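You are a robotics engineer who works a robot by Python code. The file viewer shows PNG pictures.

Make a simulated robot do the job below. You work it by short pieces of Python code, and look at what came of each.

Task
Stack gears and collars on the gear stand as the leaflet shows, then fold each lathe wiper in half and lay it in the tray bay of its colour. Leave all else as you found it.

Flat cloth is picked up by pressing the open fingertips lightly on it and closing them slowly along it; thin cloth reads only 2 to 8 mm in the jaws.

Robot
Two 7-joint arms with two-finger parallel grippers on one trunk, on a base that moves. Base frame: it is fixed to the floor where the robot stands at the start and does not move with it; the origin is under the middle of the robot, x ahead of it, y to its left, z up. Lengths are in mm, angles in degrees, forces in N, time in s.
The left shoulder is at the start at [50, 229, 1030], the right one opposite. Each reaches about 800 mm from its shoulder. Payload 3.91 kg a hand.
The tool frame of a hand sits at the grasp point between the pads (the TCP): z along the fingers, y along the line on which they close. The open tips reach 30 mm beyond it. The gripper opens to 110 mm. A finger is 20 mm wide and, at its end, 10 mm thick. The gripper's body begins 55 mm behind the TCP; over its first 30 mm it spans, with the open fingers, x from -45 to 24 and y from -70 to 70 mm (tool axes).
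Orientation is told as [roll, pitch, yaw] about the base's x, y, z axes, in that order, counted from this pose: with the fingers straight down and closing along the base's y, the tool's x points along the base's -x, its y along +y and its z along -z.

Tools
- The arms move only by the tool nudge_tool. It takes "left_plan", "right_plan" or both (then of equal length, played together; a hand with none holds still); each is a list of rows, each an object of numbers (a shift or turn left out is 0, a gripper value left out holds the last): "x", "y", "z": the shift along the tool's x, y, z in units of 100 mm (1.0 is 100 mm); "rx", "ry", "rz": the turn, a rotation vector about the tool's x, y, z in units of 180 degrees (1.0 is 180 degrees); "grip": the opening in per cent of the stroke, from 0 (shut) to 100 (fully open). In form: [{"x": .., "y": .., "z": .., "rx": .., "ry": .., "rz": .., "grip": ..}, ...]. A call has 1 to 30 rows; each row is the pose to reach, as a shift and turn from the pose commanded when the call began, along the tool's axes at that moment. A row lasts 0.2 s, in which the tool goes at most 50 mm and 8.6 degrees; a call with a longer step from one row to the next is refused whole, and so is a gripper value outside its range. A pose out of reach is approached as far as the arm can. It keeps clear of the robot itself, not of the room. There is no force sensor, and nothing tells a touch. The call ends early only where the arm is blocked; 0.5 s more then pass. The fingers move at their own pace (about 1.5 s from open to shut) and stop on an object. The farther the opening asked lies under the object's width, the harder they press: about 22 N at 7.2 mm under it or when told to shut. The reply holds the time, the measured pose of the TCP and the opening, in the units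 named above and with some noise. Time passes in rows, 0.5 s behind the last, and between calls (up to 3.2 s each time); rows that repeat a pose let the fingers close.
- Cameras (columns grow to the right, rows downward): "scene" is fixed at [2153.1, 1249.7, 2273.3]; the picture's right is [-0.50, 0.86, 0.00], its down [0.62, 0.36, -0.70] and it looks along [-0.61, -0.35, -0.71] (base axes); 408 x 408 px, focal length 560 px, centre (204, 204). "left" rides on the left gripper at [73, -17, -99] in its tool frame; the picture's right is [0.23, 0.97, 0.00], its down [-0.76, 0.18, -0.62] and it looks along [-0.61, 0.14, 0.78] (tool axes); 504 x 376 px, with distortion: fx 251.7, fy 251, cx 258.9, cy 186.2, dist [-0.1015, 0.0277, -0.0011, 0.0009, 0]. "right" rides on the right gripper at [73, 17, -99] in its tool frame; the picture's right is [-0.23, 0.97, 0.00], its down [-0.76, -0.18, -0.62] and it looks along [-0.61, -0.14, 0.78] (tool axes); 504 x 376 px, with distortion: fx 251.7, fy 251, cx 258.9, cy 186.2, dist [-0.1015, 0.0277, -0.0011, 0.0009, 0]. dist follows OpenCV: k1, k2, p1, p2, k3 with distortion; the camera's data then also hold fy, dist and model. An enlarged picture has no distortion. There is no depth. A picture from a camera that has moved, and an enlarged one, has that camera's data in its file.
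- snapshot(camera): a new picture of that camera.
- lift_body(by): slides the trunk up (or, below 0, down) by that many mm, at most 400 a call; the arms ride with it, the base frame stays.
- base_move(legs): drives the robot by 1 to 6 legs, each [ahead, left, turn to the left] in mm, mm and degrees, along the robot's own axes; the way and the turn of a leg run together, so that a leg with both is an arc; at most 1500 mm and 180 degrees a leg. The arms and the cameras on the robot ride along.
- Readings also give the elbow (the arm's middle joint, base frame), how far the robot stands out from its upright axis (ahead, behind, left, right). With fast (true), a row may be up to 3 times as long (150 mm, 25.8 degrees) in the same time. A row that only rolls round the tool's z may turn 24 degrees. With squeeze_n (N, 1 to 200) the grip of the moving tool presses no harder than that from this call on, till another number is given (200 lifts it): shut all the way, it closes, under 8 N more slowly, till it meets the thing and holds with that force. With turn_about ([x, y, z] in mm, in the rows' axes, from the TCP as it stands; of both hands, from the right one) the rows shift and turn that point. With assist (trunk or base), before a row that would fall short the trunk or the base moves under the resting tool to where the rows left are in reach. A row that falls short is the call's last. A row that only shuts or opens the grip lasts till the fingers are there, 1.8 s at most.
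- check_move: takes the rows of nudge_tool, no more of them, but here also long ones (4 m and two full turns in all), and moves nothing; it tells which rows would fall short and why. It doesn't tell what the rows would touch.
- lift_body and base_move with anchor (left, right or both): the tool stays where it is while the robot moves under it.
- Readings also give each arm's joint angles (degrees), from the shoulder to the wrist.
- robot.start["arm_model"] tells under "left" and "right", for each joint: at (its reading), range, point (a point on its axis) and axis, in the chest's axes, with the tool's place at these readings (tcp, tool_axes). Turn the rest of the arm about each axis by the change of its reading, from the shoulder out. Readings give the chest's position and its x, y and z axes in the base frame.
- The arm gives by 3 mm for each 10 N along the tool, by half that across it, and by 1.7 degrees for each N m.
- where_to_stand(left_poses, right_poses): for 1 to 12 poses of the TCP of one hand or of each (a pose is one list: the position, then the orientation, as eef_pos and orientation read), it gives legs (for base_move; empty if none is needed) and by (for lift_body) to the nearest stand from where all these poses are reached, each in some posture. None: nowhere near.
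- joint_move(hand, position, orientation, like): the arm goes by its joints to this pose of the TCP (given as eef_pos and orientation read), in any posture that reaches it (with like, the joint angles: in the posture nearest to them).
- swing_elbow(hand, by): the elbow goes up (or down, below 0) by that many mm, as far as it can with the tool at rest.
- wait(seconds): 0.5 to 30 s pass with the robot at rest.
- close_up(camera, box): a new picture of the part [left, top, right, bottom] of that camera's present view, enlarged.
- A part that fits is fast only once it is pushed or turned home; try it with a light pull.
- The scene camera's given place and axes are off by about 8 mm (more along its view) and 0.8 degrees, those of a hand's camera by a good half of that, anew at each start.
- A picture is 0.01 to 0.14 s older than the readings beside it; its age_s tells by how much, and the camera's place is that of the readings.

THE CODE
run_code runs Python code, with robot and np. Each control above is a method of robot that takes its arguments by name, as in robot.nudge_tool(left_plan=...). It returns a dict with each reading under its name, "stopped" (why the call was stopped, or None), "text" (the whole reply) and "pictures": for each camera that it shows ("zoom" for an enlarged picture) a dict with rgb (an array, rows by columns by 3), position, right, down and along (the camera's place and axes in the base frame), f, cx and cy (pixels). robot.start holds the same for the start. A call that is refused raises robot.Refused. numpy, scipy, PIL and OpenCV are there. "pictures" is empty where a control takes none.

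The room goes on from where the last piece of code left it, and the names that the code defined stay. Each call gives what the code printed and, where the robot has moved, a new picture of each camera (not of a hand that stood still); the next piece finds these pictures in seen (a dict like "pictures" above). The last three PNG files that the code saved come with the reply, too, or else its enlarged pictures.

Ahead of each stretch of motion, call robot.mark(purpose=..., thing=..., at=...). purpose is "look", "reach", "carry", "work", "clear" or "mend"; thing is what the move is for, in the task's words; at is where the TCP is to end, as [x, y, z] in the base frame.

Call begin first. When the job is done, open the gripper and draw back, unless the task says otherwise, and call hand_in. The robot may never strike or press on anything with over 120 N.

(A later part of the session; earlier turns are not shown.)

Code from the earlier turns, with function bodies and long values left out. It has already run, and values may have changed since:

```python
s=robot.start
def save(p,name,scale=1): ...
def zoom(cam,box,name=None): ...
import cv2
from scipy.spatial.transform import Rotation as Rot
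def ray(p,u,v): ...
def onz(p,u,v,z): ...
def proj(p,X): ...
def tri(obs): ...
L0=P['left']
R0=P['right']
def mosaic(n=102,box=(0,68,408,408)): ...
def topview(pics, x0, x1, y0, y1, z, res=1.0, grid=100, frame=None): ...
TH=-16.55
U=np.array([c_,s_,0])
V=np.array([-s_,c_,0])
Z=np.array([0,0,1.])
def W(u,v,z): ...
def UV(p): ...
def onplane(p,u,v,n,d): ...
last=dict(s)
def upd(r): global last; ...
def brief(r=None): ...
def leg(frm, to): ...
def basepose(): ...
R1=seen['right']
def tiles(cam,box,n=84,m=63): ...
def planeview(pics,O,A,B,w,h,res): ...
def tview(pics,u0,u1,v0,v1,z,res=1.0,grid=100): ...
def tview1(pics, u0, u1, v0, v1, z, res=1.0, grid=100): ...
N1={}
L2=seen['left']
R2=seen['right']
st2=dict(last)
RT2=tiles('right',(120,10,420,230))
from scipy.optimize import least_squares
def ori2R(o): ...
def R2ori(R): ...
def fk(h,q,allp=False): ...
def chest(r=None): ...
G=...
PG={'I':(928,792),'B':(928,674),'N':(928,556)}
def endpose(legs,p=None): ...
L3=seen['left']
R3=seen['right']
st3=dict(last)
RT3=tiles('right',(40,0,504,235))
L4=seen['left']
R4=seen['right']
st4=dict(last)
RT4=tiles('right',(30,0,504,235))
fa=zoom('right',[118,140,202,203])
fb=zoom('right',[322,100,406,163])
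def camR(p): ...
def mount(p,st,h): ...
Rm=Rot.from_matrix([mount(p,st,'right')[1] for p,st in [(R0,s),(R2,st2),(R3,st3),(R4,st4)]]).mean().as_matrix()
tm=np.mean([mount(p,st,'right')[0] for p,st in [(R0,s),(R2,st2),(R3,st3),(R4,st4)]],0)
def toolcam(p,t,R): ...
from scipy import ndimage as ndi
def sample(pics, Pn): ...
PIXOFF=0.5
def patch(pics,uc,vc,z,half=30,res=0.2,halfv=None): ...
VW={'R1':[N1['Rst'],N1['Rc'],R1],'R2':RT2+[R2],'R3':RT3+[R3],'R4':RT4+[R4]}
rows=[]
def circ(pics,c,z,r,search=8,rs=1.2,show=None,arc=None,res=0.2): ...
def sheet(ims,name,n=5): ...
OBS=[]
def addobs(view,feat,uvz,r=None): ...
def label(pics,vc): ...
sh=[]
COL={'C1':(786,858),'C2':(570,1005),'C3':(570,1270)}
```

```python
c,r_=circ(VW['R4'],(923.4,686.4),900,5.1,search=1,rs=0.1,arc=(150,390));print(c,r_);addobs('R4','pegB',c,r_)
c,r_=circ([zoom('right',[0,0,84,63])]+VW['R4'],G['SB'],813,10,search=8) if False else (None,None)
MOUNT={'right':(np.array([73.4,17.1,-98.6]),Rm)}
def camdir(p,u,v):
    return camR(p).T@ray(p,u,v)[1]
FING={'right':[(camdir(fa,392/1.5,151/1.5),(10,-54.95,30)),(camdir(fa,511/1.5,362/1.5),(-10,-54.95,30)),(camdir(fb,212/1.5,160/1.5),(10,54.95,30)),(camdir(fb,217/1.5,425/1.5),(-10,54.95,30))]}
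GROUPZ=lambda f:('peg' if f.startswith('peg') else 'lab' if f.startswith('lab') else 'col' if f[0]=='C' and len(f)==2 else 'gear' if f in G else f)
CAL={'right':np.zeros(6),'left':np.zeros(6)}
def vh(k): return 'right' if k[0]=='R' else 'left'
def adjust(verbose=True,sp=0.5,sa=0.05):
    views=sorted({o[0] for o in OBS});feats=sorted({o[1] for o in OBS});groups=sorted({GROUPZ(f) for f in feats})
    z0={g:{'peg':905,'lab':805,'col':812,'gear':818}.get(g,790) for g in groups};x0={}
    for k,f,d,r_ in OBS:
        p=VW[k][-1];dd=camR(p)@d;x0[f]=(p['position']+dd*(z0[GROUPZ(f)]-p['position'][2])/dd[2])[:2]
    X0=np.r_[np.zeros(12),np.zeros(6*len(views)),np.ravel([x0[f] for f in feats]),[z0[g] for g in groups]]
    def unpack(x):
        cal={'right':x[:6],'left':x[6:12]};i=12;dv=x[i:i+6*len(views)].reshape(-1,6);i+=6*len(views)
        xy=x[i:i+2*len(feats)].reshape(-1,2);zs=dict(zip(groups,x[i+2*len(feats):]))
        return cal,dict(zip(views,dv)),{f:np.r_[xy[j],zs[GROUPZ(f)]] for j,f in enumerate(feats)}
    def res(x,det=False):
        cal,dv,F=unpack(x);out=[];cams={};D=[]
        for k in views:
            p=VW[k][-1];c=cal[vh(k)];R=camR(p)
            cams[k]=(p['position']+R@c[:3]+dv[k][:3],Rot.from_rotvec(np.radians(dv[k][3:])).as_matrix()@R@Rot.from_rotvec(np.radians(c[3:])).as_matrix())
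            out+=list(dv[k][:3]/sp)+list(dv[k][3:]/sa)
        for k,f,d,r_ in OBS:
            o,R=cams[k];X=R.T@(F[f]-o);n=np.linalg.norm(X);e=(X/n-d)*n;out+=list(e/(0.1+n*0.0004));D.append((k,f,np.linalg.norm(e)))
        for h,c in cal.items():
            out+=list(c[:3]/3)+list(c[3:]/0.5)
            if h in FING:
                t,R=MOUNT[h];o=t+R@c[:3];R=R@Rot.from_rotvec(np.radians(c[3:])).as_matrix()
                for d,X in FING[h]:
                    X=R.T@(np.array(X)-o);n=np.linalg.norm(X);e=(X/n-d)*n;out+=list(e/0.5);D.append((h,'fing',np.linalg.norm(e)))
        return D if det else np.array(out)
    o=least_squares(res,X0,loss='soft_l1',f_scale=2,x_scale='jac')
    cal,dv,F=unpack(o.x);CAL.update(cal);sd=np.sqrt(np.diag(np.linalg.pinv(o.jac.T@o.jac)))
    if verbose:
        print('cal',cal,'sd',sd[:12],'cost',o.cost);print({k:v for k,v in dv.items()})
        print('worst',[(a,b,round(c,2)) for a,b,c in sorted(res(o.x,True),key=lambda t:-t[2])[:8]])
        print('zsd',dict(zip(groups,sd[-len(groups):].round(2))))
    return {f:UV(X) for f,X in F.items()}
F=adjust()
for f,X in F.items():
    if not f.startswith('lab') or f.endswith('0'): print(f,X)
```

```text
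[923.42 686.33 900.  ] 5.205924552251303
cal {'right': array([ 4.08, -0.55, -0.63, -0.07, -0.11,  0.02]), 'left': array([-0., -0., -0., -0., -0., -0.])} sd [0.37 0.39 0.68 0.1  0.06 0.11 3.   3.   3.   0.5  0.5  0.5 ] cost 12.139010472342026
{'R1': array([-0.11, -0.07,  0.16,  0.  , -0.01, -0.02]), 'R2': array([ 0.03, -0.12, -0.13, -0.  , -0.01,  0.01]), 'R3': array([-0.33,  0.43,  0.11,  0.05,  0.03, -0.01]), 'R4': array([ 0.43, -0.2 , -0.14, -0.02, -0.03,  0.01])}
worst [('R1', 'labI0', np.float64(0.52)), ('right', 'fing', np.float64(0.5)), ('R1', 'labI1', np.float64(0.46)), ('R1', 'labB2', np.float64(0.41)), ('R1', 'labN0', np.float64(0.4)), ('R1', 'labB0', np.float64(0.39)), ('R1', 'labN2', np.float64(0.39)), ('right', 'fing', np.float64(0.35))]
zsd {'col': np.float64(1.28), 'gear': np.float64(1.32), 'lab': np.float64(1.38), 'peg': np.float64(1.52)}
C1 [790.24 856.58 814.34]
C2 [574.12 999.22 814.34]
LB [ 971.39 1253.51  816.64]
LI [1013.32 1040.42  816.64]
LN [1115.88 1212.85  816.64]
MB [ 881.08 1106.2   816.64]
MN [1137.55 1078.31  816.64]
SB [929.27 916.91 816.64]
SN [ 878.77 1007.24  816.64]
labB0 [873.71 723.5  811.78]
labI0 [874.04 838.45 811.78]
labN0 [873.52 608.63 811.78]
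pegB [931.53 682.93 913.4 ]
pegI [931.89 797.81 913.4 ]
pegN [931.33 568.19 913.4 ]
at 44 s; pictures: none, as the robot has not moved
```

```python
def calp(p,h):
    if p.get('cal'): return p
    c=CAL[h];R=camR(p);Rn=R@Rot.from_rotvec(np.radians(c[3:])).as_matrix()
    return {**p,'position':p['position']+R@c[:3],'right':Rn[:,0],'down':Rn[:,1],'along':Rn[:,2],'cal':True}
def cv(k): return [calp(p,vh(k)) for p in VW[k]]
MOUNT['left']=(np.array([73.4,-17.4,-98.6]),Rot.from_matrix([mount(p,st,'left')[1] for p,st in [(L0,s),(L2,st2),(L3,st3),(L4,st4)]]).mean().as_matrix())
def tcp_of(p,h):
    t,Rm_=MOUNT[h];R=Rot.from_matrix(camR(p)@Rm_.T).as_matrix();return p['position']-R@t,R
def snap(h): return robot.snapshot(camera=h)['pictures'][h]
def now(h): return tcp_of(snap(h),h)
def RT(yaw,pitch=0,roll=0): return ori2R([roll,pitch,yaw+TH])
CMD={}
def sync(h): CMD[h]=now(h)
GRIP={'left':100.,'right':100.}
def plan(h,wps,acc=16.,start=None):
    """wps: list of dict(p=uvz,R=matrix|None,g=mm|None,v=max step mm,b=blend radius). returns list of (pos,R,grip%)"""
    p0,R0_=start or CMD[h];P_=[p0]+[W(*w['p']) for w in wps];Rs=[R0_];gs=[GRIP[h]]
    for w in wps:
        Rs.append(w['R'] if w.get('R') is not None else Rs[-1]);gs.append(w['g']/1.1 if w.get('g') is not None else gs[-1])
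    n=len(wps);ss=np.linspace(0,n,400*n+1);P_=np.array(P_)
    seg=np.minimum(ss.astype(int),n-1);fr=ss-seg
    pos=P_[seg]+(P_[seg+1]-P_[seg])*fr[:,None];Ls=np.linalg.norm(np.diff(P_,axis=0),axis=1)
    stop=np.zeros(len(ss),bool)
    for i in range(1,n):
        b=wps[i-1].get('b',30)
        if b<=0: stop[400*i]=True;continue
        a0=min(b/max(Ls[i-1],1e-6),0.9 if i==1 else .5);a1=min(b/max(Ls[i],1e-6),0.9 if i==n-1 else .5)
        A=P_[i]+(P_[i-1]-P_[i])*a0;B=P_[i]+(P_[i+1]-P_[i])*a1;m=(ss>=i-a0)&(ss<=i+a1)
        t=np.where(ss[m]<i,.5*(ss[m]-(i-a0))/a0,.5+.5*(ss[m]-i)/a1)[:,None];pos[m]=(1-t)**2*A+2*t*(1-t)*P_[i]+t*t*B
    rv=[Rot.from_matrix(Rs[i].T@Rs[i+1]).as_rotvec() for i in range(n)]
    ang=np.array([np.degrees(np.linalg.norm(x)) for x in rv])
    ds=np.maximum(np.maximum(np.linalg.norm(np.diff(pos,axis=0),axis=1),ang[seg[:-1]]/400*47/7.9),1e-6)
    vm=np.array([wps[i].get('v',47) for i in seg],float);vm[0]=vm[-1]=0;vm[stop]=0
    for i in range(1,len(vm)): vm[i]=min(vm[i],np.sqrt(vm[i-1]**2+2*acc*ds[i-1]))
    for i in range(len(vm)-2,-1,-1): vm[i]=min(vm[i],np.sqrt(vm[i+1]**2+2*acc*ds[i]))
    T=np.r_[0,np.cumsum(2*ds/np.maximum(vm[1:]+vm[:-1],1e-6))];N=max(int(np.ceil(T[-1])),1);out=[]
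    for k in range(1,N+1):
        x=np.interp(T[-1]*k/N,T,ss);i=min(int(x),n-1);f=x-i
        out.append((np.array([np.interp(x,ss,pos[:,j]) for j in range(3)]),Rs[i]@Rot.from_rotvec(rv[i]*f).as_matrix(),gs[i]+(gs[i+1]-gs[i])*min(1,f*wps[i].get('gf',1.5))))
    return out
def torows(h,tr,start=None):
    p0,R0_=start or CMD[h];rows=[]
    for p,R,g in tr:
        d=R0_.T@(p-p0)/100;rv=Rot.from_matrix(R0_.T@R).as_rotvec()/np.pi
        rows.append(dict(x=float(d[0]),y=float(d[1]),z=float(d[2]),rx=float(rv[0]),ry=float(rv[1]),rz=float(rv[2]),grip=float(np.clip(g,0,100))))
    return rows
def run(trs,**kw):
    n=max(len(t) for t in trs.values());trs={h:list(t)+[t[-1]]*(n-len(t)) for h,t in trs.items()}
    k=int(np.ceil(n/30));cuts=[round(i*n/k) for i in range(k+1)]
    for a,b in zip(cuts[:-1],cuts[1:]):
        r=upd(robot.nudge_tool(**{h+'_plan':torows(h,t[a:b]) for h,t in trs.items()},**kw))
        for h,t in trs.items(): CMD[h]=t[b-1][:2];GRIP[h]=t[b-1][2]
        if r['stopped']:
            for h in trs: sync(h)
            raise RuntimeError('stopped: '+str(r['stopped'])+'\n'+r['text'])
    return r
def go(h,wps,**kw): return run({h:plan(h,wps)},**kw)
def grip(h,mm,n=1,**kw): return run({h:[(CMD[h][0],CMD[h][1],mm/1.1)]*n},**kw)
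def chk(h,wps):
    tr=plan(h,wps);st=max(1,int(np.ceil(len(tr)/30)));tr=tr[::-1][::st][::-1]
    return robot.check_move(**{h+'_plan':torows(h,tr)})['text']
def state(h):
    p,R=now(h);e=Rot.from_matrix(R@CMD[h][1].T).as_rotvec()
    print(h,'at',UV(p),'err',UV(p-CMD[h][0]),'rot',UV(np.degrees(e)),'w',last[h+'_gripper_width'],'q',last[h+'_joint angles'],'elb',UV(last[h+'_elbow']),'chest',last['chest position'][2],'t',last['time_s'])
sync('right');sync('left')
YG=-210
wp=[dict(p=(1013,1040,985),R=RT(YG),g=58,b=80),dict(p=(1013,1040,895))]
print(len(plan('right',wp)))
tour=wp+[dict(p=(1013,1040,838)),dict(p=(971,1253,900)),dict(p=(971,1253,838)),dict(p=(1116,1213,838)),dict(p=(1137,1078,838)),dict(p=(881,1106,838)),dict(p=(931,568,970)),dict(p=(931,568,850))]
print(chk('right',tour))
```

```text
14
every row is in reach
at 44 s; pictures: scene
```

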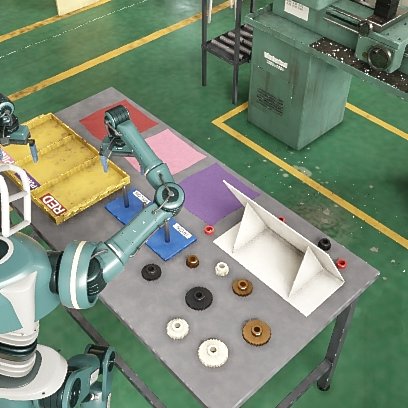

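```python
robot.mark(purpose='reach',thing='large iron gear',at=list(W(1013,1040,840)))
r=go('right',wp);state('right');print(r['pictures'].keys())
```

```text
right at [1013.39 1040.34  893.33] err [ 0.39  0.34 -1.67] rot [-0.37 -0.04  0.06] w 58.1 q [88.6, 123.1, -88.2, 125.6, -88.7, 89.9, -106.3] elb [1243.82 1232.25 1085.6 ] chest 1079.4 t 46.6
dict_keys([])
at 47 s; pictures: scene, right
```

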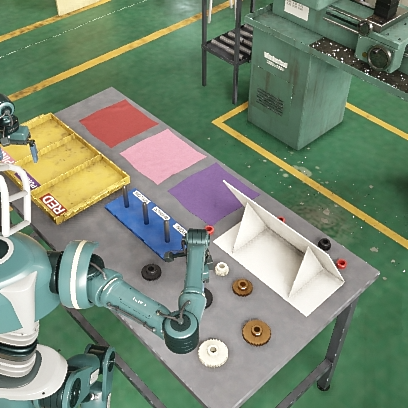

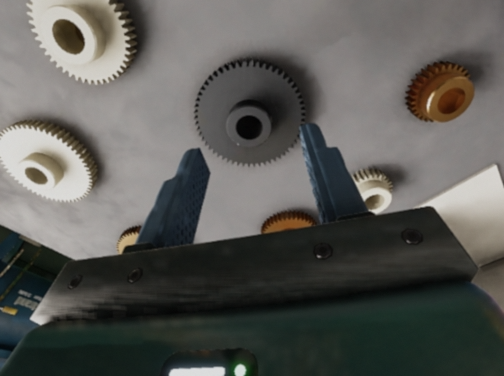

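```python
VW['R5']=tiles('right',(0,0,504,245))+[snap('right')]
print(VW['R5'][0]['position'],VW['R5'][-1]['position'])
sh=[]
for g in('LI','MN','LN','SB'):
    c,r_=circ(VW['R5'],F[g][:2],819,10,search=12,rs=0.5,show=sh);print(g,c,r_);addobs('R5',g,c,r_)
F=adjust()
for f,X in F.items():
    if not f.startswith('lab') or f.endswith('0'): print(f,X)
sheet(sh,'a.png')
z=zoom('right',[170,45,330,175]);save(z,'b.png',2)
z=zoom('right',[390,50,490,130]);save(z,'c.png',2)
```

```text
[1306.   644.2  992.3] [1306.   644.2  992.3]
LI [1013.53 1049.67  819.  ] 10.0063161812271
MN [1137.38 1087.87  819.  ] 10.00152592306943
LN [1115.21 1221.66  819.  ] 9.956540159741799
SB [929.6  926.15 819.  ] 10.070234267462872
cal {'right': array([ 4.17, -0.43, -1.08, -0.  , -0.13, -0.04]), 'left': array([ 0., -0.,  0., -0.,  0., -0.])} sd [0.35 0.36 0.67 0.08 0.06 0.08 3.   3.   3.   0.5  0.5  0.5 ] cost 15.031403212551638
{'R1': array([-0.07,  0.06,  0.29,  0.01, -0.02, -0.01]), 'R2': array([-0.11,  0.15, -0.39,  0.03,  0.01,  0.02]), 'R3': array([-0.35,  0.32,  0.09,  0.04,  0.04, -0.  ]), 'R4': array([ 0.5 , -0.2 , -0.38, -0.03, -0.05,  0.01]), 'R5': array([ 0.06, -0.33,  0.37, -0.01,  0.  , -0.02])}
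worst [('right', 'fing', np.float64(0.59)), ('R1', 'labI0', np.float64(0.55)), ('R1', 'labI1', np.float64(0.48)), ('R1', 'labN0', np.float64(0.44)), ('R1', 'labN2', np.float64(0.42)), ('R1', 'labB2', np.float64(0.41)), ('R1', 'labB0', np.float64(0.4)), ('right', 'fing', np.float64(0.4))]
zsd {'col': np.float64(1.0), 'gear': np.float64(0.88), 'lab': np.float64(1.09), 'peg': np.float64(1.5)}
C1 [790.02 857.4  813.48]
C2 [573.48 999.92 813.48]
LB [ 970.67 1256.16  821.73]
LI [1012.42 1045.37  821.73]
LN [1113.52 1216.1   821.73]
MB [ 881.35 1110.24  821.73]
MN [1135.2  1083.14  821.73]
SB [929.41 923.27 821.73]
SN [ 879.18 1012.37  821.73]
labB0 [873.8  724.04 810.86]
labI0 [874.01 839.22 810.86]
labN0 [873.75 608.9  810.86]
pegB [931.84 683.27 913.05]
pegI [932.06 798.39 913.05]
pegN [931.76 568.39 913.05]
at 47 s; pictures: a.png, b.png, c.png
```

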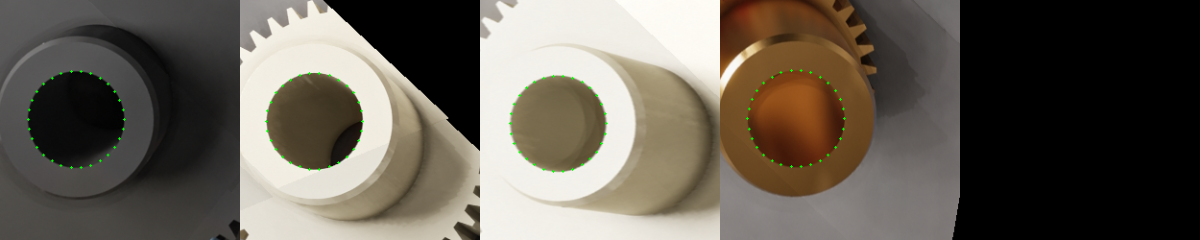

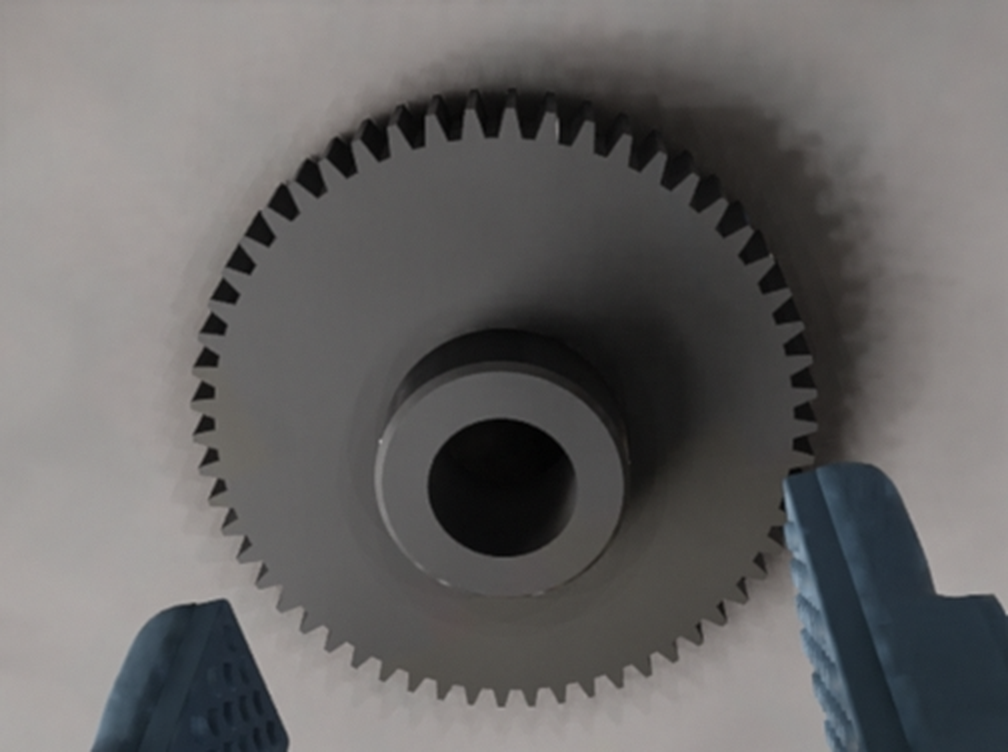

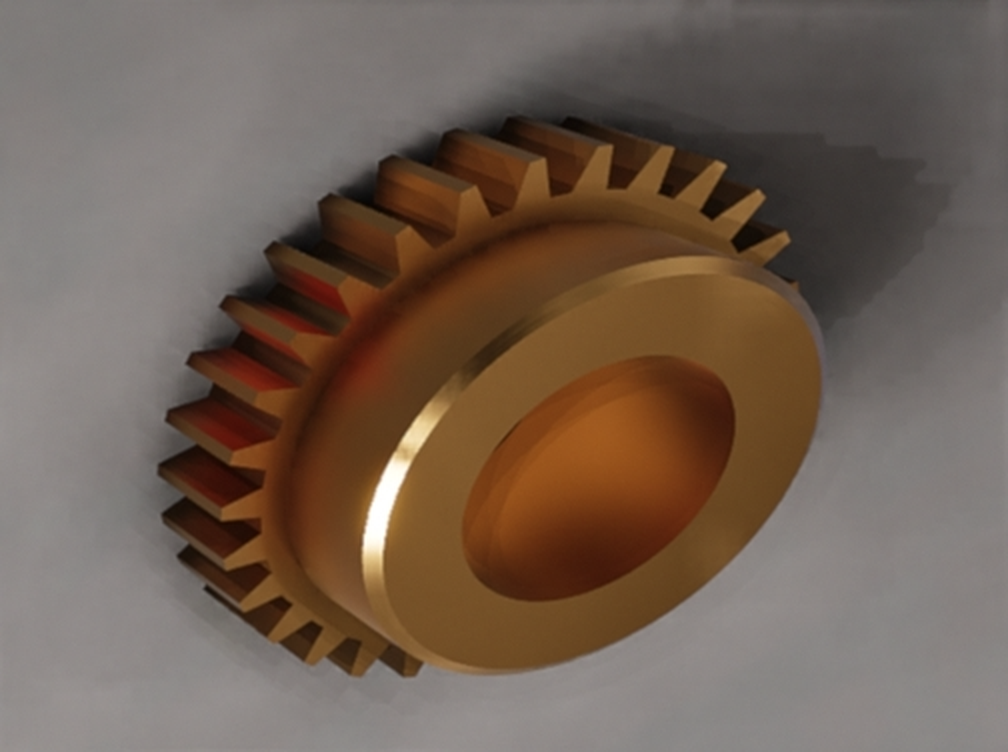

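```python
zc=calp(z,'right')
cen=UV(onz(zc,598/2,478/2,821.7))
def fitz(p,pxs,cen):
    f=lambda x:[np.linalg.norm(UV(onz(p,u,v,x[0]))[:2]-cen[:2])-x[1] for u,v in pxs]
    o=least_squares(f,[805,23]);return o.x,np.abs(o.fun).max()
cen,r_=circ(cv('R5'),F['SB'][:2],821.7,9.9,search=3,rs=.4);print(cen,r_)
top=np.array([(405,232),(470,187),(538,157),(608,145),(670,146),(722,163),(760,191),(790,234),(343,281),(297,336),(259,396),(235,456),(221,510),(226,560),(243,604),(272,638),(308,662),(356,675)])/2
bot=np.array([(326,197),(386,158),(451,131),(514,117),(270,246),(224,301),(190,359),(168,416),(160,470),(164,517),(179,558)])/2
print(fitz(zc,top,cen),fitz(zc,bot,cen))
sh=[]
for g in('LI','MN','LN'):
    print(g,circ(cv('R5'),F[g][:2],821.7,9.9,search=3,rs=.4),circ(cv('R5'),F[g][:2],821,17.4,search=2,rs=.6,show=sh))
zb=calp(zoom('right',[170,45,330,175]),'right');cen=circ(cv('R5'),F['LI'][:2],821.7,9.9,search=3,rs=.4)[0]
print(fitz(zb,np.array([(192,406),(501,707),(817,423),(513,107),(327,648),(677,660),(237,563)])/2,cen))
sheet(sh,'a.png')
```

```text
[929.63 923.69 821.7 ] 9.929681042262084
(array([808.83,  22.37]), np.float64(0.3181376919350747)) (array([797.  ,  22.32]), np.float64(0.0926323006847305))
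LI (array([1012.36, 1045.56,  821.7 ]), np.float64(9.892948154141967)) (array([1012.82, 1045.73,  821.  ]), np.float64(16.562083486875892))
MN (array([1134.87, 1083.32,  821.7 ]), np.float64(9.905677468178952)) (array([1137.37, 1083.86,  821.  ]), np.float64(18.07167080094948))
LN (array([1113.09, 1215.98,  821.7 ]), np.float64(9.864668428932303)) (array([1113.26, 1216.86,  821.  ]), np.float64(16.03101514505815))
(array([808.12,  43.46]), np.float64(0.4679246878198171))
at 47 s; pictures: a.png
```

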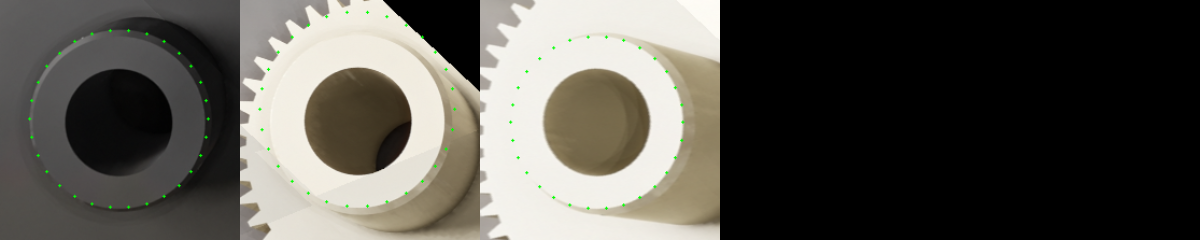

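```python
ZT=797.;ZG=841.
def err(h):
    p,R=now(h);return UV(p-CMD[h][0])
def cur(h): return UV(CMD[h][0])
e=err('right')
go('right',[dict(p=np.array([1012.4,1045.5,ZG])-e,v=25,g=50)]);state('right')
grip('right',0);state('right')
w=last['right_gripper_width']
assert 29<w<37
robot.mark(purpose='carry',thing='large iron gear',at=list(W(932,798.4,858)))
c=cur('right')
go('right',[dict(p=(c[0],c[1],920),b=50),dict(p=(945,850,992),b=40),dict(p=(932,798.4,980))]);state('right')
```

```text
right at [1010.83 1043.47  842.5 ] err [-1.18 -1.69 -0.16] rot [-0.41  0.17  0.23] w 50.8 q [87.8, 122.6, -98.6, 124.3, -94.7, 80.2, -106.9] elb [1241.38 1230.28 1081.3 ] chest 1080.5 t 47.8
right at [1012.65 1044.22  842.78] err [ 0.63 -0.94  0.11] rot [-0.17  0.24 -0.34] w 33.2 q [87.7, 122.5, -98.7, 124.4, -95.0, 80.3, -106.3] elb [1240.35 1232.69 1085.1 ] chest 1080.4 t 48.6
right at [931.31 798.1  977.59] err [-0.69 -0.3  -2.41] rot [ 0.06  0.14 -0.21] w 32.9 q [89.1, 71.5, -72.7, 104.1, -86.4, 105.9, -75.6] elb [1028.44 1068.52 1086.3 ] chest 1081.0 t 51.2
at 51 s; pictures: scene, right
```

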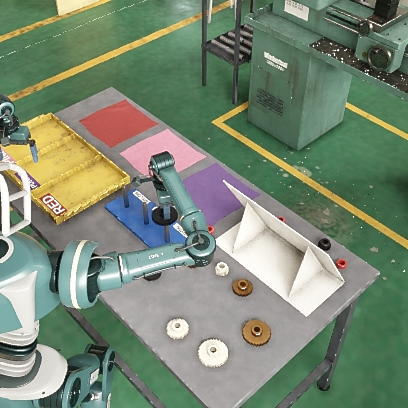

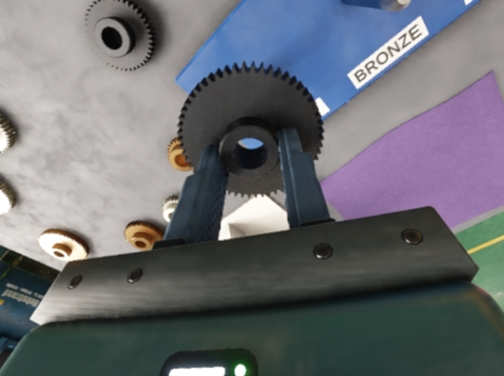

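```python
def look(name,h='right',box=(0,0,504,245)):
    VW[name]=tiles(h,box)+[snap(h)];return cv(name)
def zat(h,X,n=84):
    p=calp(snap(h),h);u,v=proj(p,W(*X))[0];m=n*3//4
    x=int(np.clip(u-n/2,0,504-n));y=int(np.clip(v-m/2,0,376-m))
    return calp(zoom(h,[x,y,x+n,y+m]),h)
RB=9.9
def inhand(h,dz,sh=None,r=RB):
    p,R=now(h);c=UV(p+R@[0,0,dz]);z=zat(h,c)
    cc,r_=circ([z],c[:2],c[2],r,search=6,rs=.5,show=sh,res=0.1)
    o=UV(z['position']);cs=o+(cc-o)*r/r_
    return cc,r_,cs,R.T@(W(*cc)-p)
sh=[]
print(inhand('right',21.1,sh))
pics=look('R6')
c,r_=circ(pics,G['MI'],821.7,9.9,search=12,rs=.5,show=sh);print('MI',c,r_)
c,r_=circ(VW['R6'],G['MI'],821.7,9.9,search=12,rs=.5);addobs('R6','MI',c,r_)
def label(pics,vc,uc=863,z=811):
    im,f=patch(pics,uc,vc,z,half=20,halfv=52,res=0.15)
    m=(im.min(2)>140).astype(np.uint8);m=ndi.binary_fill_holes(m);lab,n=ndi.label(m)
    m=(lab==np.argmax(np.bincount(lab.ravel())[1:])+1).astype(np.uint8)
    cnt=max(cv2.findContours(m,cv2.RETR_EXTERNAL,cv2.CHAIN_APPROX_NONE)[0],key=len)[:,0].astype(float)
    x0,y0=np.percentile(cnt,3,0);x1,y1=np.percentile(cnt,97,0)
    def ln(sel,a,b): return np.polyfit(cnt[sel,a],cnt[sel,b],1)
    inx=(cnt[:,0]>x0+20)&(cnt[:,0]<x1-20);iny=(cnt[:,1]>y0+15)&(cnt[:,1]<y1-15)
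    T=ln(inx&(cnt[:,1]<y0+12),0,1);B=ln(inx&(cnt[:,1]>y1-12),0,1);Lf=ln(iny&(cnt[:,0]<x0+12),1,0);Rg=ln(iny&(cnt[:,0]>x1-12),1,0)
    out=[]
    for h in(T,B):
        for v in(Lf,Rg):
            x=(v[0]*h[1]+v[1])/(1-v[0]*h[0]);out.append(list(f(x,h[0]*x+h[1]))+[z])
    return np.array(out)
print(label(pics,684),np.array([F['labB%d'%i] for i in range(4)]))
sheet(sh,'a.png');save(zoom('right',[160,50,340,200]),'b.png',2)
```

```text
(array([934.36, 796.81, 956.49]), np.float64(10.074445926644351), array([935.23, 795.87, 958.57]), array([ 3.34, -0.42, 21.09]))
MI [1056.27  861.63  821.7 ] 9.89818319245321
[[874.31 723.1  811.  ]
 [874.28 643.15 811.  ]
 [854.39 723.1  811.  ]
 [854.15 643.15 811.  ]] [[873.8  724.04 810.86]
 [873.79 643.5  810.86]
 [853.7  724.01 810.86]
 [853.59 643.7  810.86]]
at 51 s; pictures: a.png, b.png
```

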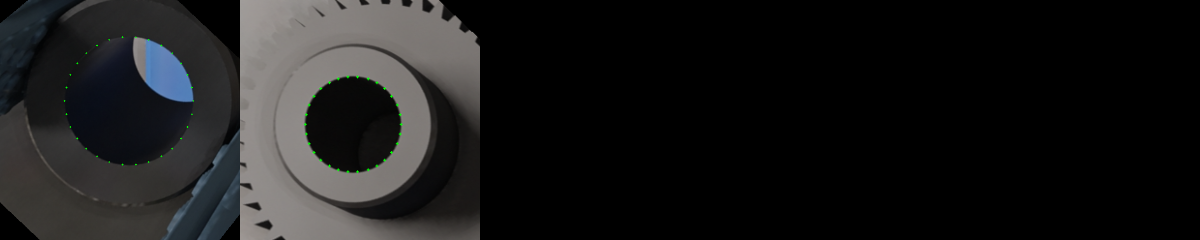

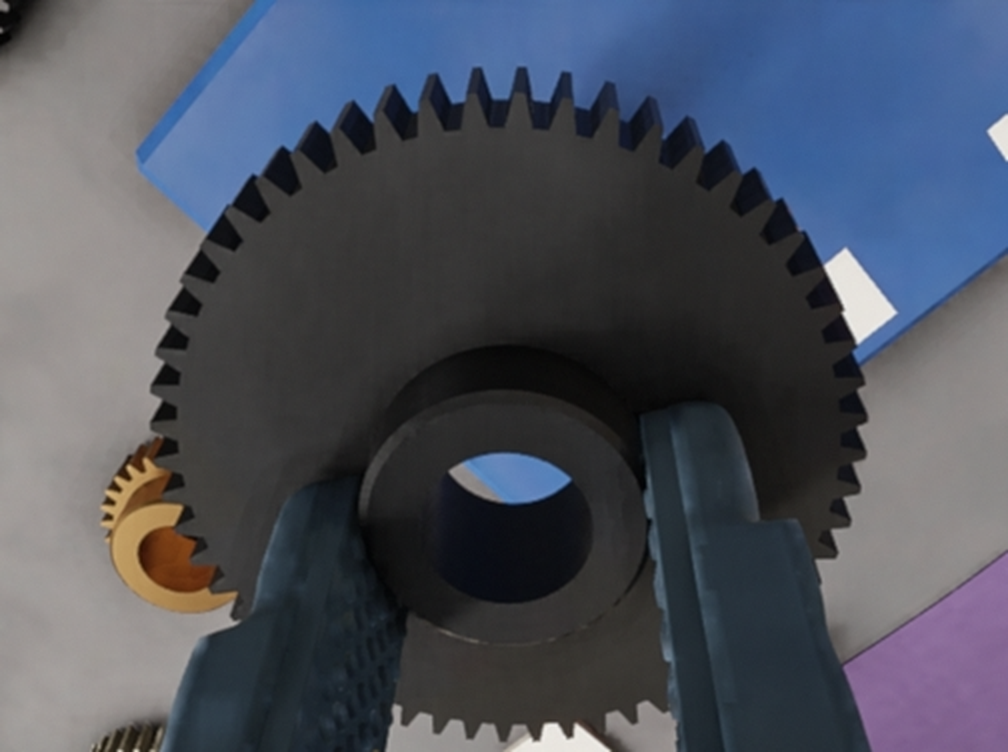

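```python
zb=calp(zoom('right',[160,50,340,200]),'right');p,R=now('right')
def rel(pic,p,R): return {**pic,'position':R.T@(pic['position']-p),'right':R.T@pic['right'],'down':R.T@pic['down'],'along':R.T@pic['along']}
zt=rel(zb,p,R)
def posefit(pic,sets,x0):
    # sets: list of (pixels, radius, depth below hub top); tool frame, z down
    def f(x):
        Rg=Rot.from_rotvec(np.radians([x[3],x[4],0])).as_matrix();n=Rg[:,2];out=[]
        for pxs,r_,d in sets:
            c=x[:3]+n*d
            for u,v in pxs: out.append(np.linalg.norm(onplane(pic,u,v,n,n@c)-c)-r_)
        return np.array(out)
    o=least_squares(f,x0);return o.x,o.fun
tips=np.array([(481,97),(521,95),(562,100),(600,110),(440,102),(437,734),(469,738),(502,740),(534,740),(566,737),(630,724),(160,428),(866,421),(861,456),(860,492),(850,526),(167,462)])/2
bots=np.array([(477,68),(521,67),(566,72),(611,82),(433,74),(390,85),(653,97),(349,102),(693,118)])/2
boretop=np.array([(512,452),(447,473),(433,530),(512,603),(592,528),(572,481),(455,582),(570,581)])/2
borebot=np.array([(512,504),(480,498),(545,499),(460,486)])/2
print(posefit(zt,[(tips,43.4,13),(bots,43.4,24.8),(boretop,9.9,0),(borebot,9.9,24.8)],[0,0,21,0,0]))
```

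```text
(array([ 3.41,  0.05, 21.23,  0.49, -0.36]), array([-0.11,  0.04, -0.07, -0.3 , -0.14,  0.12, -0.13, -0.26, -0.24, -0.3 , -0.15, -0.54, -0.14, -0.54,  0.11,  0.15, -0.96,  0.32,  0.32,  0.27,  0.3 ,
        0.37,  0.47,  0.33,  0.49,  0.3 ,  0.07,  0.25, -0.95,  0.24, -0.5 , -0.43, -0.09, -0.04,  0.75,  0.95,  0.74,  0.97]))
at 51 s; pictures: 322_zoom.png
```

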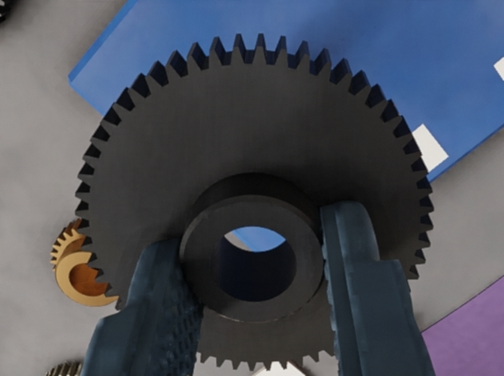

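```python
print(proj(zt,[[10,-16.5,30],[10,16.5,30],[-10,16.5,30],[-10,-16.5,30]])*2)
off=np.array([3.4,0,21.2])
def bore(h,off):
    p,R=now(h);return UV(p+R@(np.array(off)+[0,0,12]))
tgt=np.array([932.4,798.0])
b=bore('right',off);c=cur('right');print(b)
go('right',[dict(p=(*(c[:2]+tgt-b[:2]),c[2]-17),v=15)]);state('right');print(bore('right',off))
```

```text
[[365.1  472.74]
 [636.13 415.15]
 [665.51 557.66]
 [414.51 606.52]]
[934.17 796.43 944.38]
right at [930.17 799.67 960.25] err [-0.06 -0.31 -2.75] rot [ 0.07  0.09 -0.27] w 32.9 q [87.0, 72.3, -73.4, 104.7, -87.5, 103.5, -76.1] elb [1031.85 1075.27 1081.1 ] chest 1081.0 t 52.1
[933.05 797.99 927.04]
at 52 s; pictures: scene, right
```

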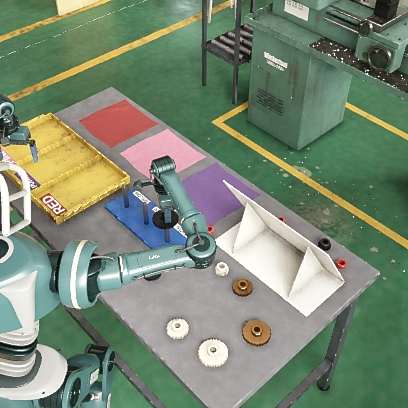

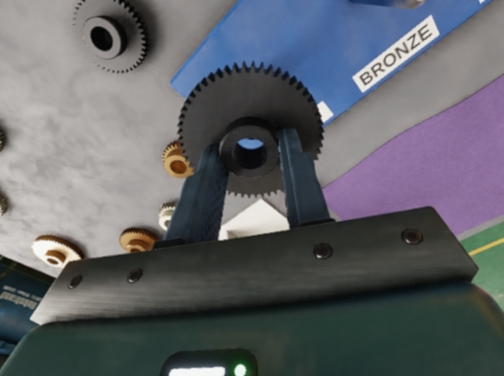

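```python
c=cur('right')
go('right',[dict(p=(c[0]-0.6,c[1],c[2]-32),v=10)]);state('right')
save(zoom('right',[190,100,310,190]),'b.png',1.5)
```

```text
right at [927.87 799.51 929.01] err [-1.76 -0.46 -1.99] rot [ 0.11  0.22 -0.22] w 32.9 q [86.3, 73.4, -78.3, 105.6, -89.0, 98.1, -76.5] elb [1037.98 1078.87 1079.  ] chest 1081.6 t 53.3
at 53 s; pictures: scene, right, b.png
```

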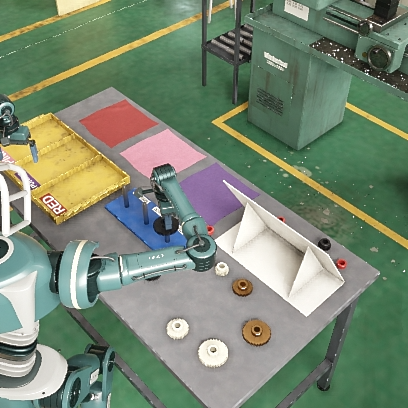

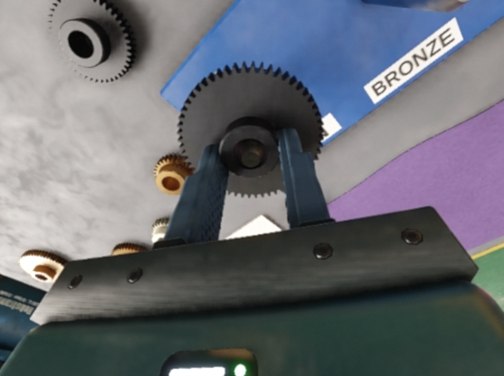

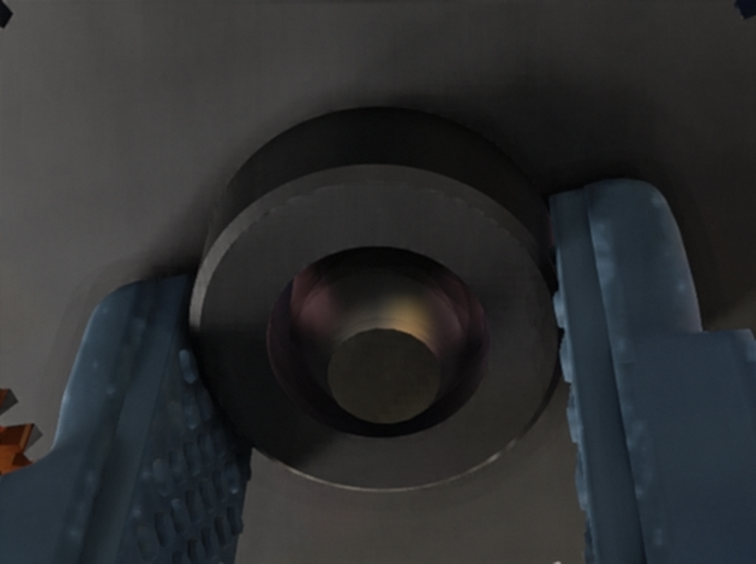

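```python
z=zat('right',(932,798,913));sh=[]
print(circ([z],(932,798.4),913,5.1,search=3,rs=.3,show=sh,res=.1),inhand('right',21.2,sh))
c=cur('right')
go('right',[dict(p=(c[0]+0.8,c[1],864.0),v=18)]);state('right')
z1=zoom('right',[150,40,350,260]);save(z1,'b.png',1.5)
robot.mark(purpose='clear',thing='large iron gear',at=list(W(930,800,960)))
grip('right',50)
robot.mark(purpose='reach',thing='large bronze gear',at=list(W(*F['LB'][:2],842)))
c=cur('right');g=F['LB']
go('right',[dict(p=(c[0],c[1],985),b=30,g=54),dict(p=(g[0],g[1],930),b=50),dict(p=(g[0],g[1],842),v=30)]);state('right')
```

```text
(array([930.41, 797.85, 913.  ]), np.float64(4.944988629555554)) (array([930.84, 798.32, 907.81]), np.float64(10.066793621452504), array([931.67, 797.42, 909.8 ]), array([ 3.25, -0.47, 21.19]))
right at [929.96 800.16 862.03] err [-0.47  0.19 -1.97] rot [ 0.1   0.14 -0.18] w 32.9 q [78.6, 73.8, -81.5, 106.1, -94.0, 88.5, -76.4] elb [1038.34 1079.08 1062.8 ] chest 1081.6 t 54.7
right at [ 972.1  1256.83  841.06] err [ 1.43  0.66 -0.94] rot [ 0.17  0.11 -0.26] w 53.7 q [96.1, 128.1, -99.8, 86.6, -93.5, 84.8, -149.7] elb [1273.52 1234.82 1057.6 ] chest 1081.4 t 59.2
at 59 s; pictures: scene, right, b.png
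```

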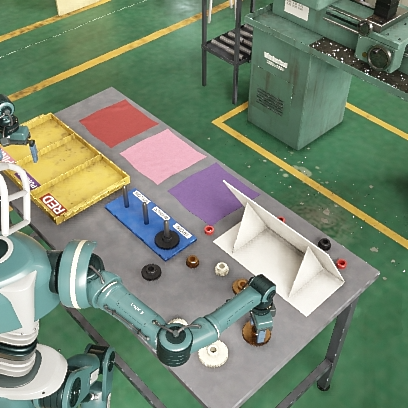

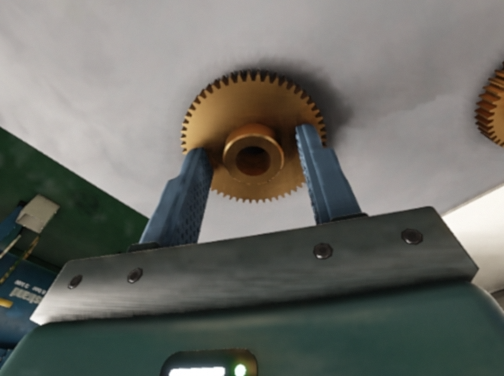

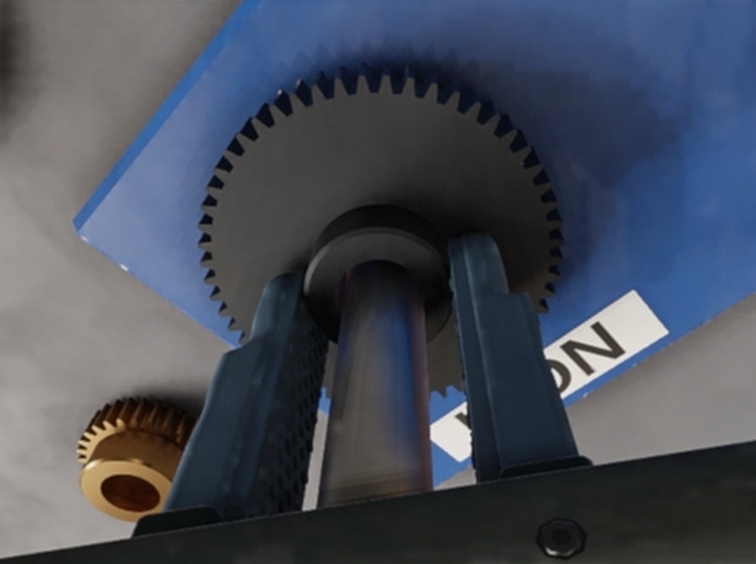

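```python
PEG={k:F['peg'+k][:2]+[-0.9,-0.3] for k in 'IBN'}
HG=24.7;ZP=913.
def pick_carry(name,key,peg,ztop=821.7,h='right',HG=HG,via=None,wr=(29,37),r=RB):
    global off
    p,R=now(h);dz=p[2]-ztop
    print('before',inhand(h,dz,r=r)[1:])
    grip(h,0);w=last[h+'_gripper_width'];p,R=now(h);dz=p[2]-ztop
    ih=inhand(h,dz,r=r);print('w',w,'closed',ih[1:]);assert wr[0]<w<wr[1]
    off=ih[3].copy();off[1]=0
    t=np.r_[PEG[peg],0]-UV(CMD[h][1]@off)*[1,1,0];zh=ZP+7+HG+dz+1
    robot.mark(purpose='carry',thing=name,at=list(W(t[0],t[1],zh)))
    c=cur(h);d=c[:2]-t[:2];d/=np.linalg.norm(d)
    # be high enough before passing the nearest peg
    Lp=max(np.linalg.norm(c[:2]-t[:2])-110,0) if via is None else via
    m=t[:2]+d*min(Lp,abs(t[1]-798)+90)
    go(h,[dict(p=(c[0],c[1],c[2]+85),b=45),dict(p=(m[0],m[1],zh+22),b=40),dict(p=(t[0],t[1],zh+16),b=14),dict(p=(t[0],t[1],zh))])
    state(h);sh=[];ih=inhand(h,dz,sh,r=r);print('hover',ih[1:]);off=ih[3].copy();off[1]=0
    print('bore',bore(h,off),'peg',PEG[peg]);return sh
sh=pick_carry('large bronze gear','LB','B')
save(zoom('right',[160,50,340,200]),'b.png',1.5)
```

```text
before (np.float64(10.008151583224537), array([ 971.82, 1256.06,  822.98]), array([-0.6 ,  0.61, 19.36]))
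w 33.6 closed (np.float64(9.925949044873565), array([ 971.26, 1255.22,  822.01]), array([ 0.22, -0.15, 18.51]))
right at [931.7  682.42 962.48] err [ 0.96 -0.65 -1.74] rot [ 0.03  0.05 -0.2 ] w 33.6 q [88.0, 51.5, -73.9, 91.2, -91.0, 104.6, -69.2] elb [ 998.43  964.46 1077.3 ] chest 1079.2 t 64.0
hover (np.float64(9.957991601964068), array([932.32, 682.09, 944.65]), array([ 0.3 , -0.15, 18.51]))
bore [931.93 682.29 931.96] peg [930.94 682.97]
at 64 s; pictures: scene, right, b.png
```

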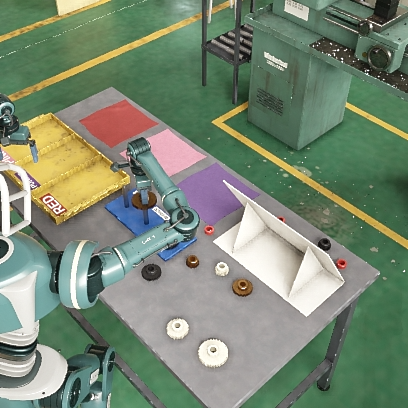

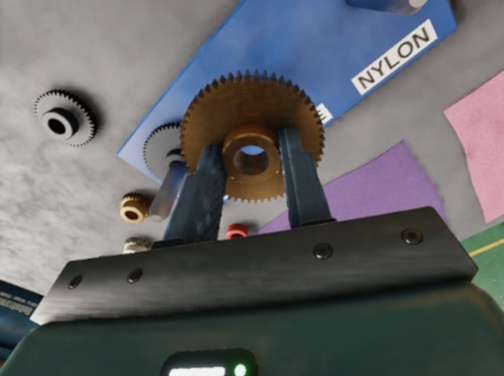

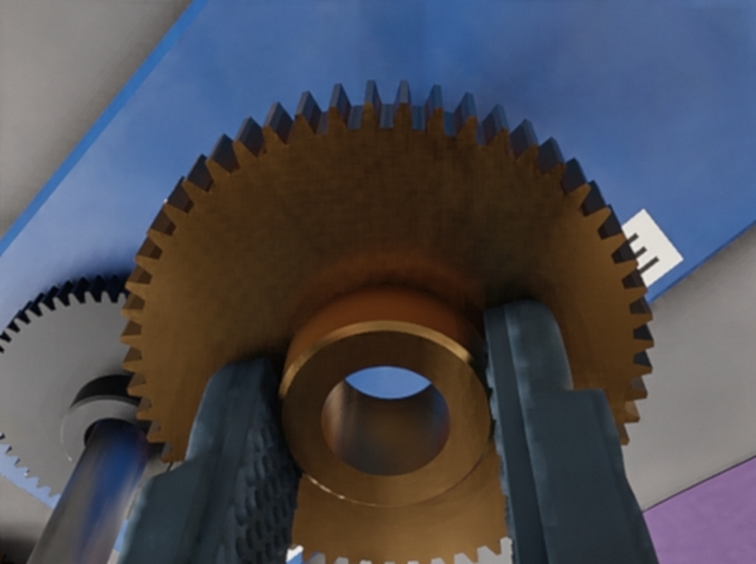

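```python
def insert(peg,zrel,h='right',name=''):
    b=bore(h,off);c=cur(h);e=err(h);d=PEG[peg]-b[:2]
    go(h,[dict(p=(c[0]+d[0],c[1]+d[1],c[2]-5),v=10,b=3),dict(p=(c[0]+d[0],c[1]+d[1],c[2]-25),v=10,b=3)]+[dict(p=(c[0]+d[0],c[1]+d[1],zrel-e[2]),v=20)] if zrel-e[2]<c[2]-27 else [dict(p=(c[0]+d[0],c[1]+d[1],c[2]-5),v=10,b=3),dict(p=(c[0]+d[0],c[1]+d[1],zrel-e[2]),v=10)])
    state(h);print('bore',bore(h,off))
    return err(h)-e
def release_next(name,nxt,key,h='right',zg=842,zup=None,gopen=54):
    robot.mark(purpose='clear',thing=name,at=list(W(*cur(h)[:2],975)))
    grip(h,50)
    g=F[key];c=cur(h)
    robot.mark(purpose='reach',thing=nxt,at=list(W(g[0],g[1],zg)))
    d=g[:2]-c[:2];L_=np.linalg.norm(d);d/=L_
    m=c[:2]+d*min(L_,abs(c[1]-798)+60)
    go(h,[dict(p=(c[0],c[1],985),b=28,g=gopen),dict(p=(m[0],m[1],980),b=40),dict(p=(g[0],g[1],915),b=40),dict(p=(g[0],g[1],zg),v=30)]);state(h)
de=insert('B',861.5);print(de)
save(zoom('right',[150,40,350,260]),'b.png',1.5)
assert abs(de[2])<2.5
release_next('large bronze gear','large nylon gear','LN')
```

```text
right at [930.34 683.31 860.77] err [ 0.59 -0.45 -2.46] rot [ 0.04 -0.06 -0.17] w 33.6 q [77.4, 52.8, -77.5, 92.5, -97.4, 92.7, -70.0] elb [1001.45  974.33 1040.4 ] chest 1079.2 t 65.9
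bore [930.63 683.18 830.26]
[-0.37  0.21 -0.73]
right at [1092.44 1158.29  925.19] err [-21.08 -57.81  83.19] rot [0.05 0.05 0.06] w 53.8 q [111.9, 146.8, -84.2, 125.3, -95.3, 115.0, -132.4] elb [1357.18 1223.59  989.9 ] chest 1079.5 t 70.8
at 71 s; pictures: scene, right, b.png
```

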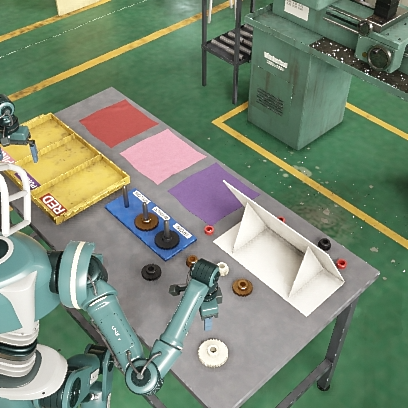

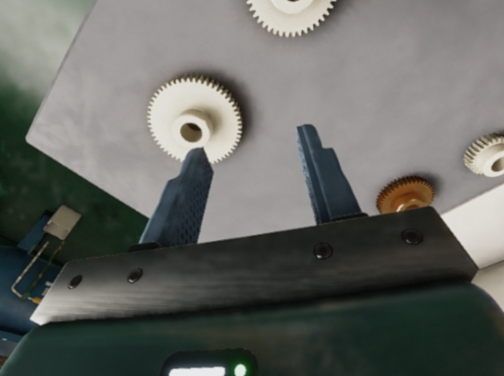

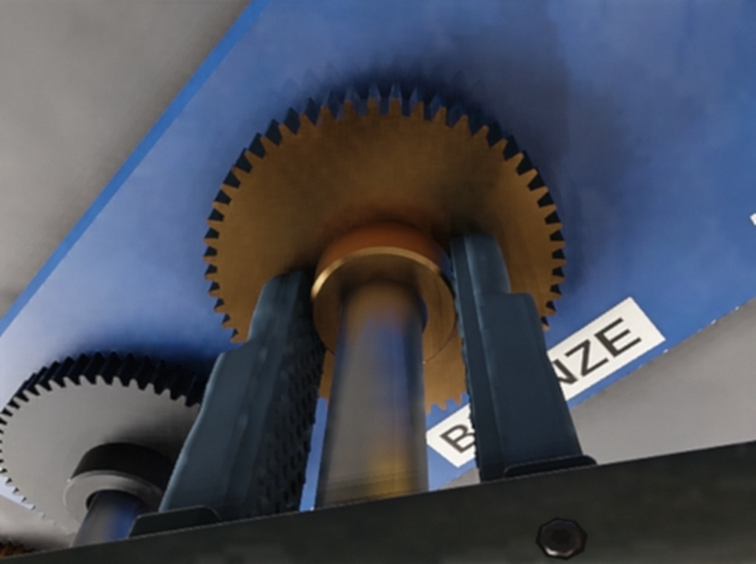

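```python
print(last['text'])
sync('right');CMD['right']=(CMD['right'][0],CMD['right'][1])
g=F['LN']
for wp in ([dict(p=(g[0],g[1],890),R=RT(YG),b=20),dict(p=(g[0],g[1],842))],
           [dict(p=(1090,1200,875),R=RT(YG),b=20),dict(p=(g[0],g[1],868),b=10),dict(p=(g[0],g[1],842))]):
    print(chk('right',wp))
```

```text
time_s: 70.8
left_eef_pos: [1231.8, -15.0, 1070.9]
left_orientation: [0.0, 0.1, -155.3]
left_gripper_width: 109.8
left_joint angles: [110.9, 24.1, -91.0, 69.8, -74.4, 103.6, -132.6]
left_elbow: [1506.6, -109.9, 1184.6]
right_eef_pos: [1378.0, 799.1, 925.4]
right_orientation: [0.0, 0.0, 133.5]
right_gripper_width: 53.8
right_joint angles: [111.9, 146.8, -84.2, 125.3, -95.3, 115.0, -132.4]
right_elbow: [1649.5, 786.3, 989.9]
right hand out of reach, approached as far as the arm can: row 16 (row 16: joint 2, 6 at its end (1 is at the shoulder); short by 32.0 mm and 0.0 degrees)
right joints allow a turn about the tool's z of: [300.0, -40.0]
trunk travel left (down, up): [-300.0, 203.0]
robot x, y, heading: [1659.5, 329.9, -155.3]
stands out: [581.0, 295.0, 400.0, 590.0]
chest position: [1658.1, 331.3, 1079.5]
chest axes: [[-0.9089, -0.4169, 0.0], [0.4169, -0.9089, 0.0], [0.0, -0.0001, 1.0]]
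right hand would fall short: row 1, 2, 3, 4, 5, 6 (row 1: joint 2, 6 at its end (1 is at the shoulder); short by 5.0 mm and 0.0 degrees; another posture of the arm reaches the last pose; with assist the robot looks for a place from which the rows are in reach)
right hand would fall short: row 2, 3, 4, 5, 6 (row 2: joint 2, 6 at its end (1 is at the shoulder); short by 21.0 mm and 0.0 degrees; another posture of the arm reaches the last pose; with assist the robot looks for a place from which the rows are in reach)
at 71 s; pictures: scene
```

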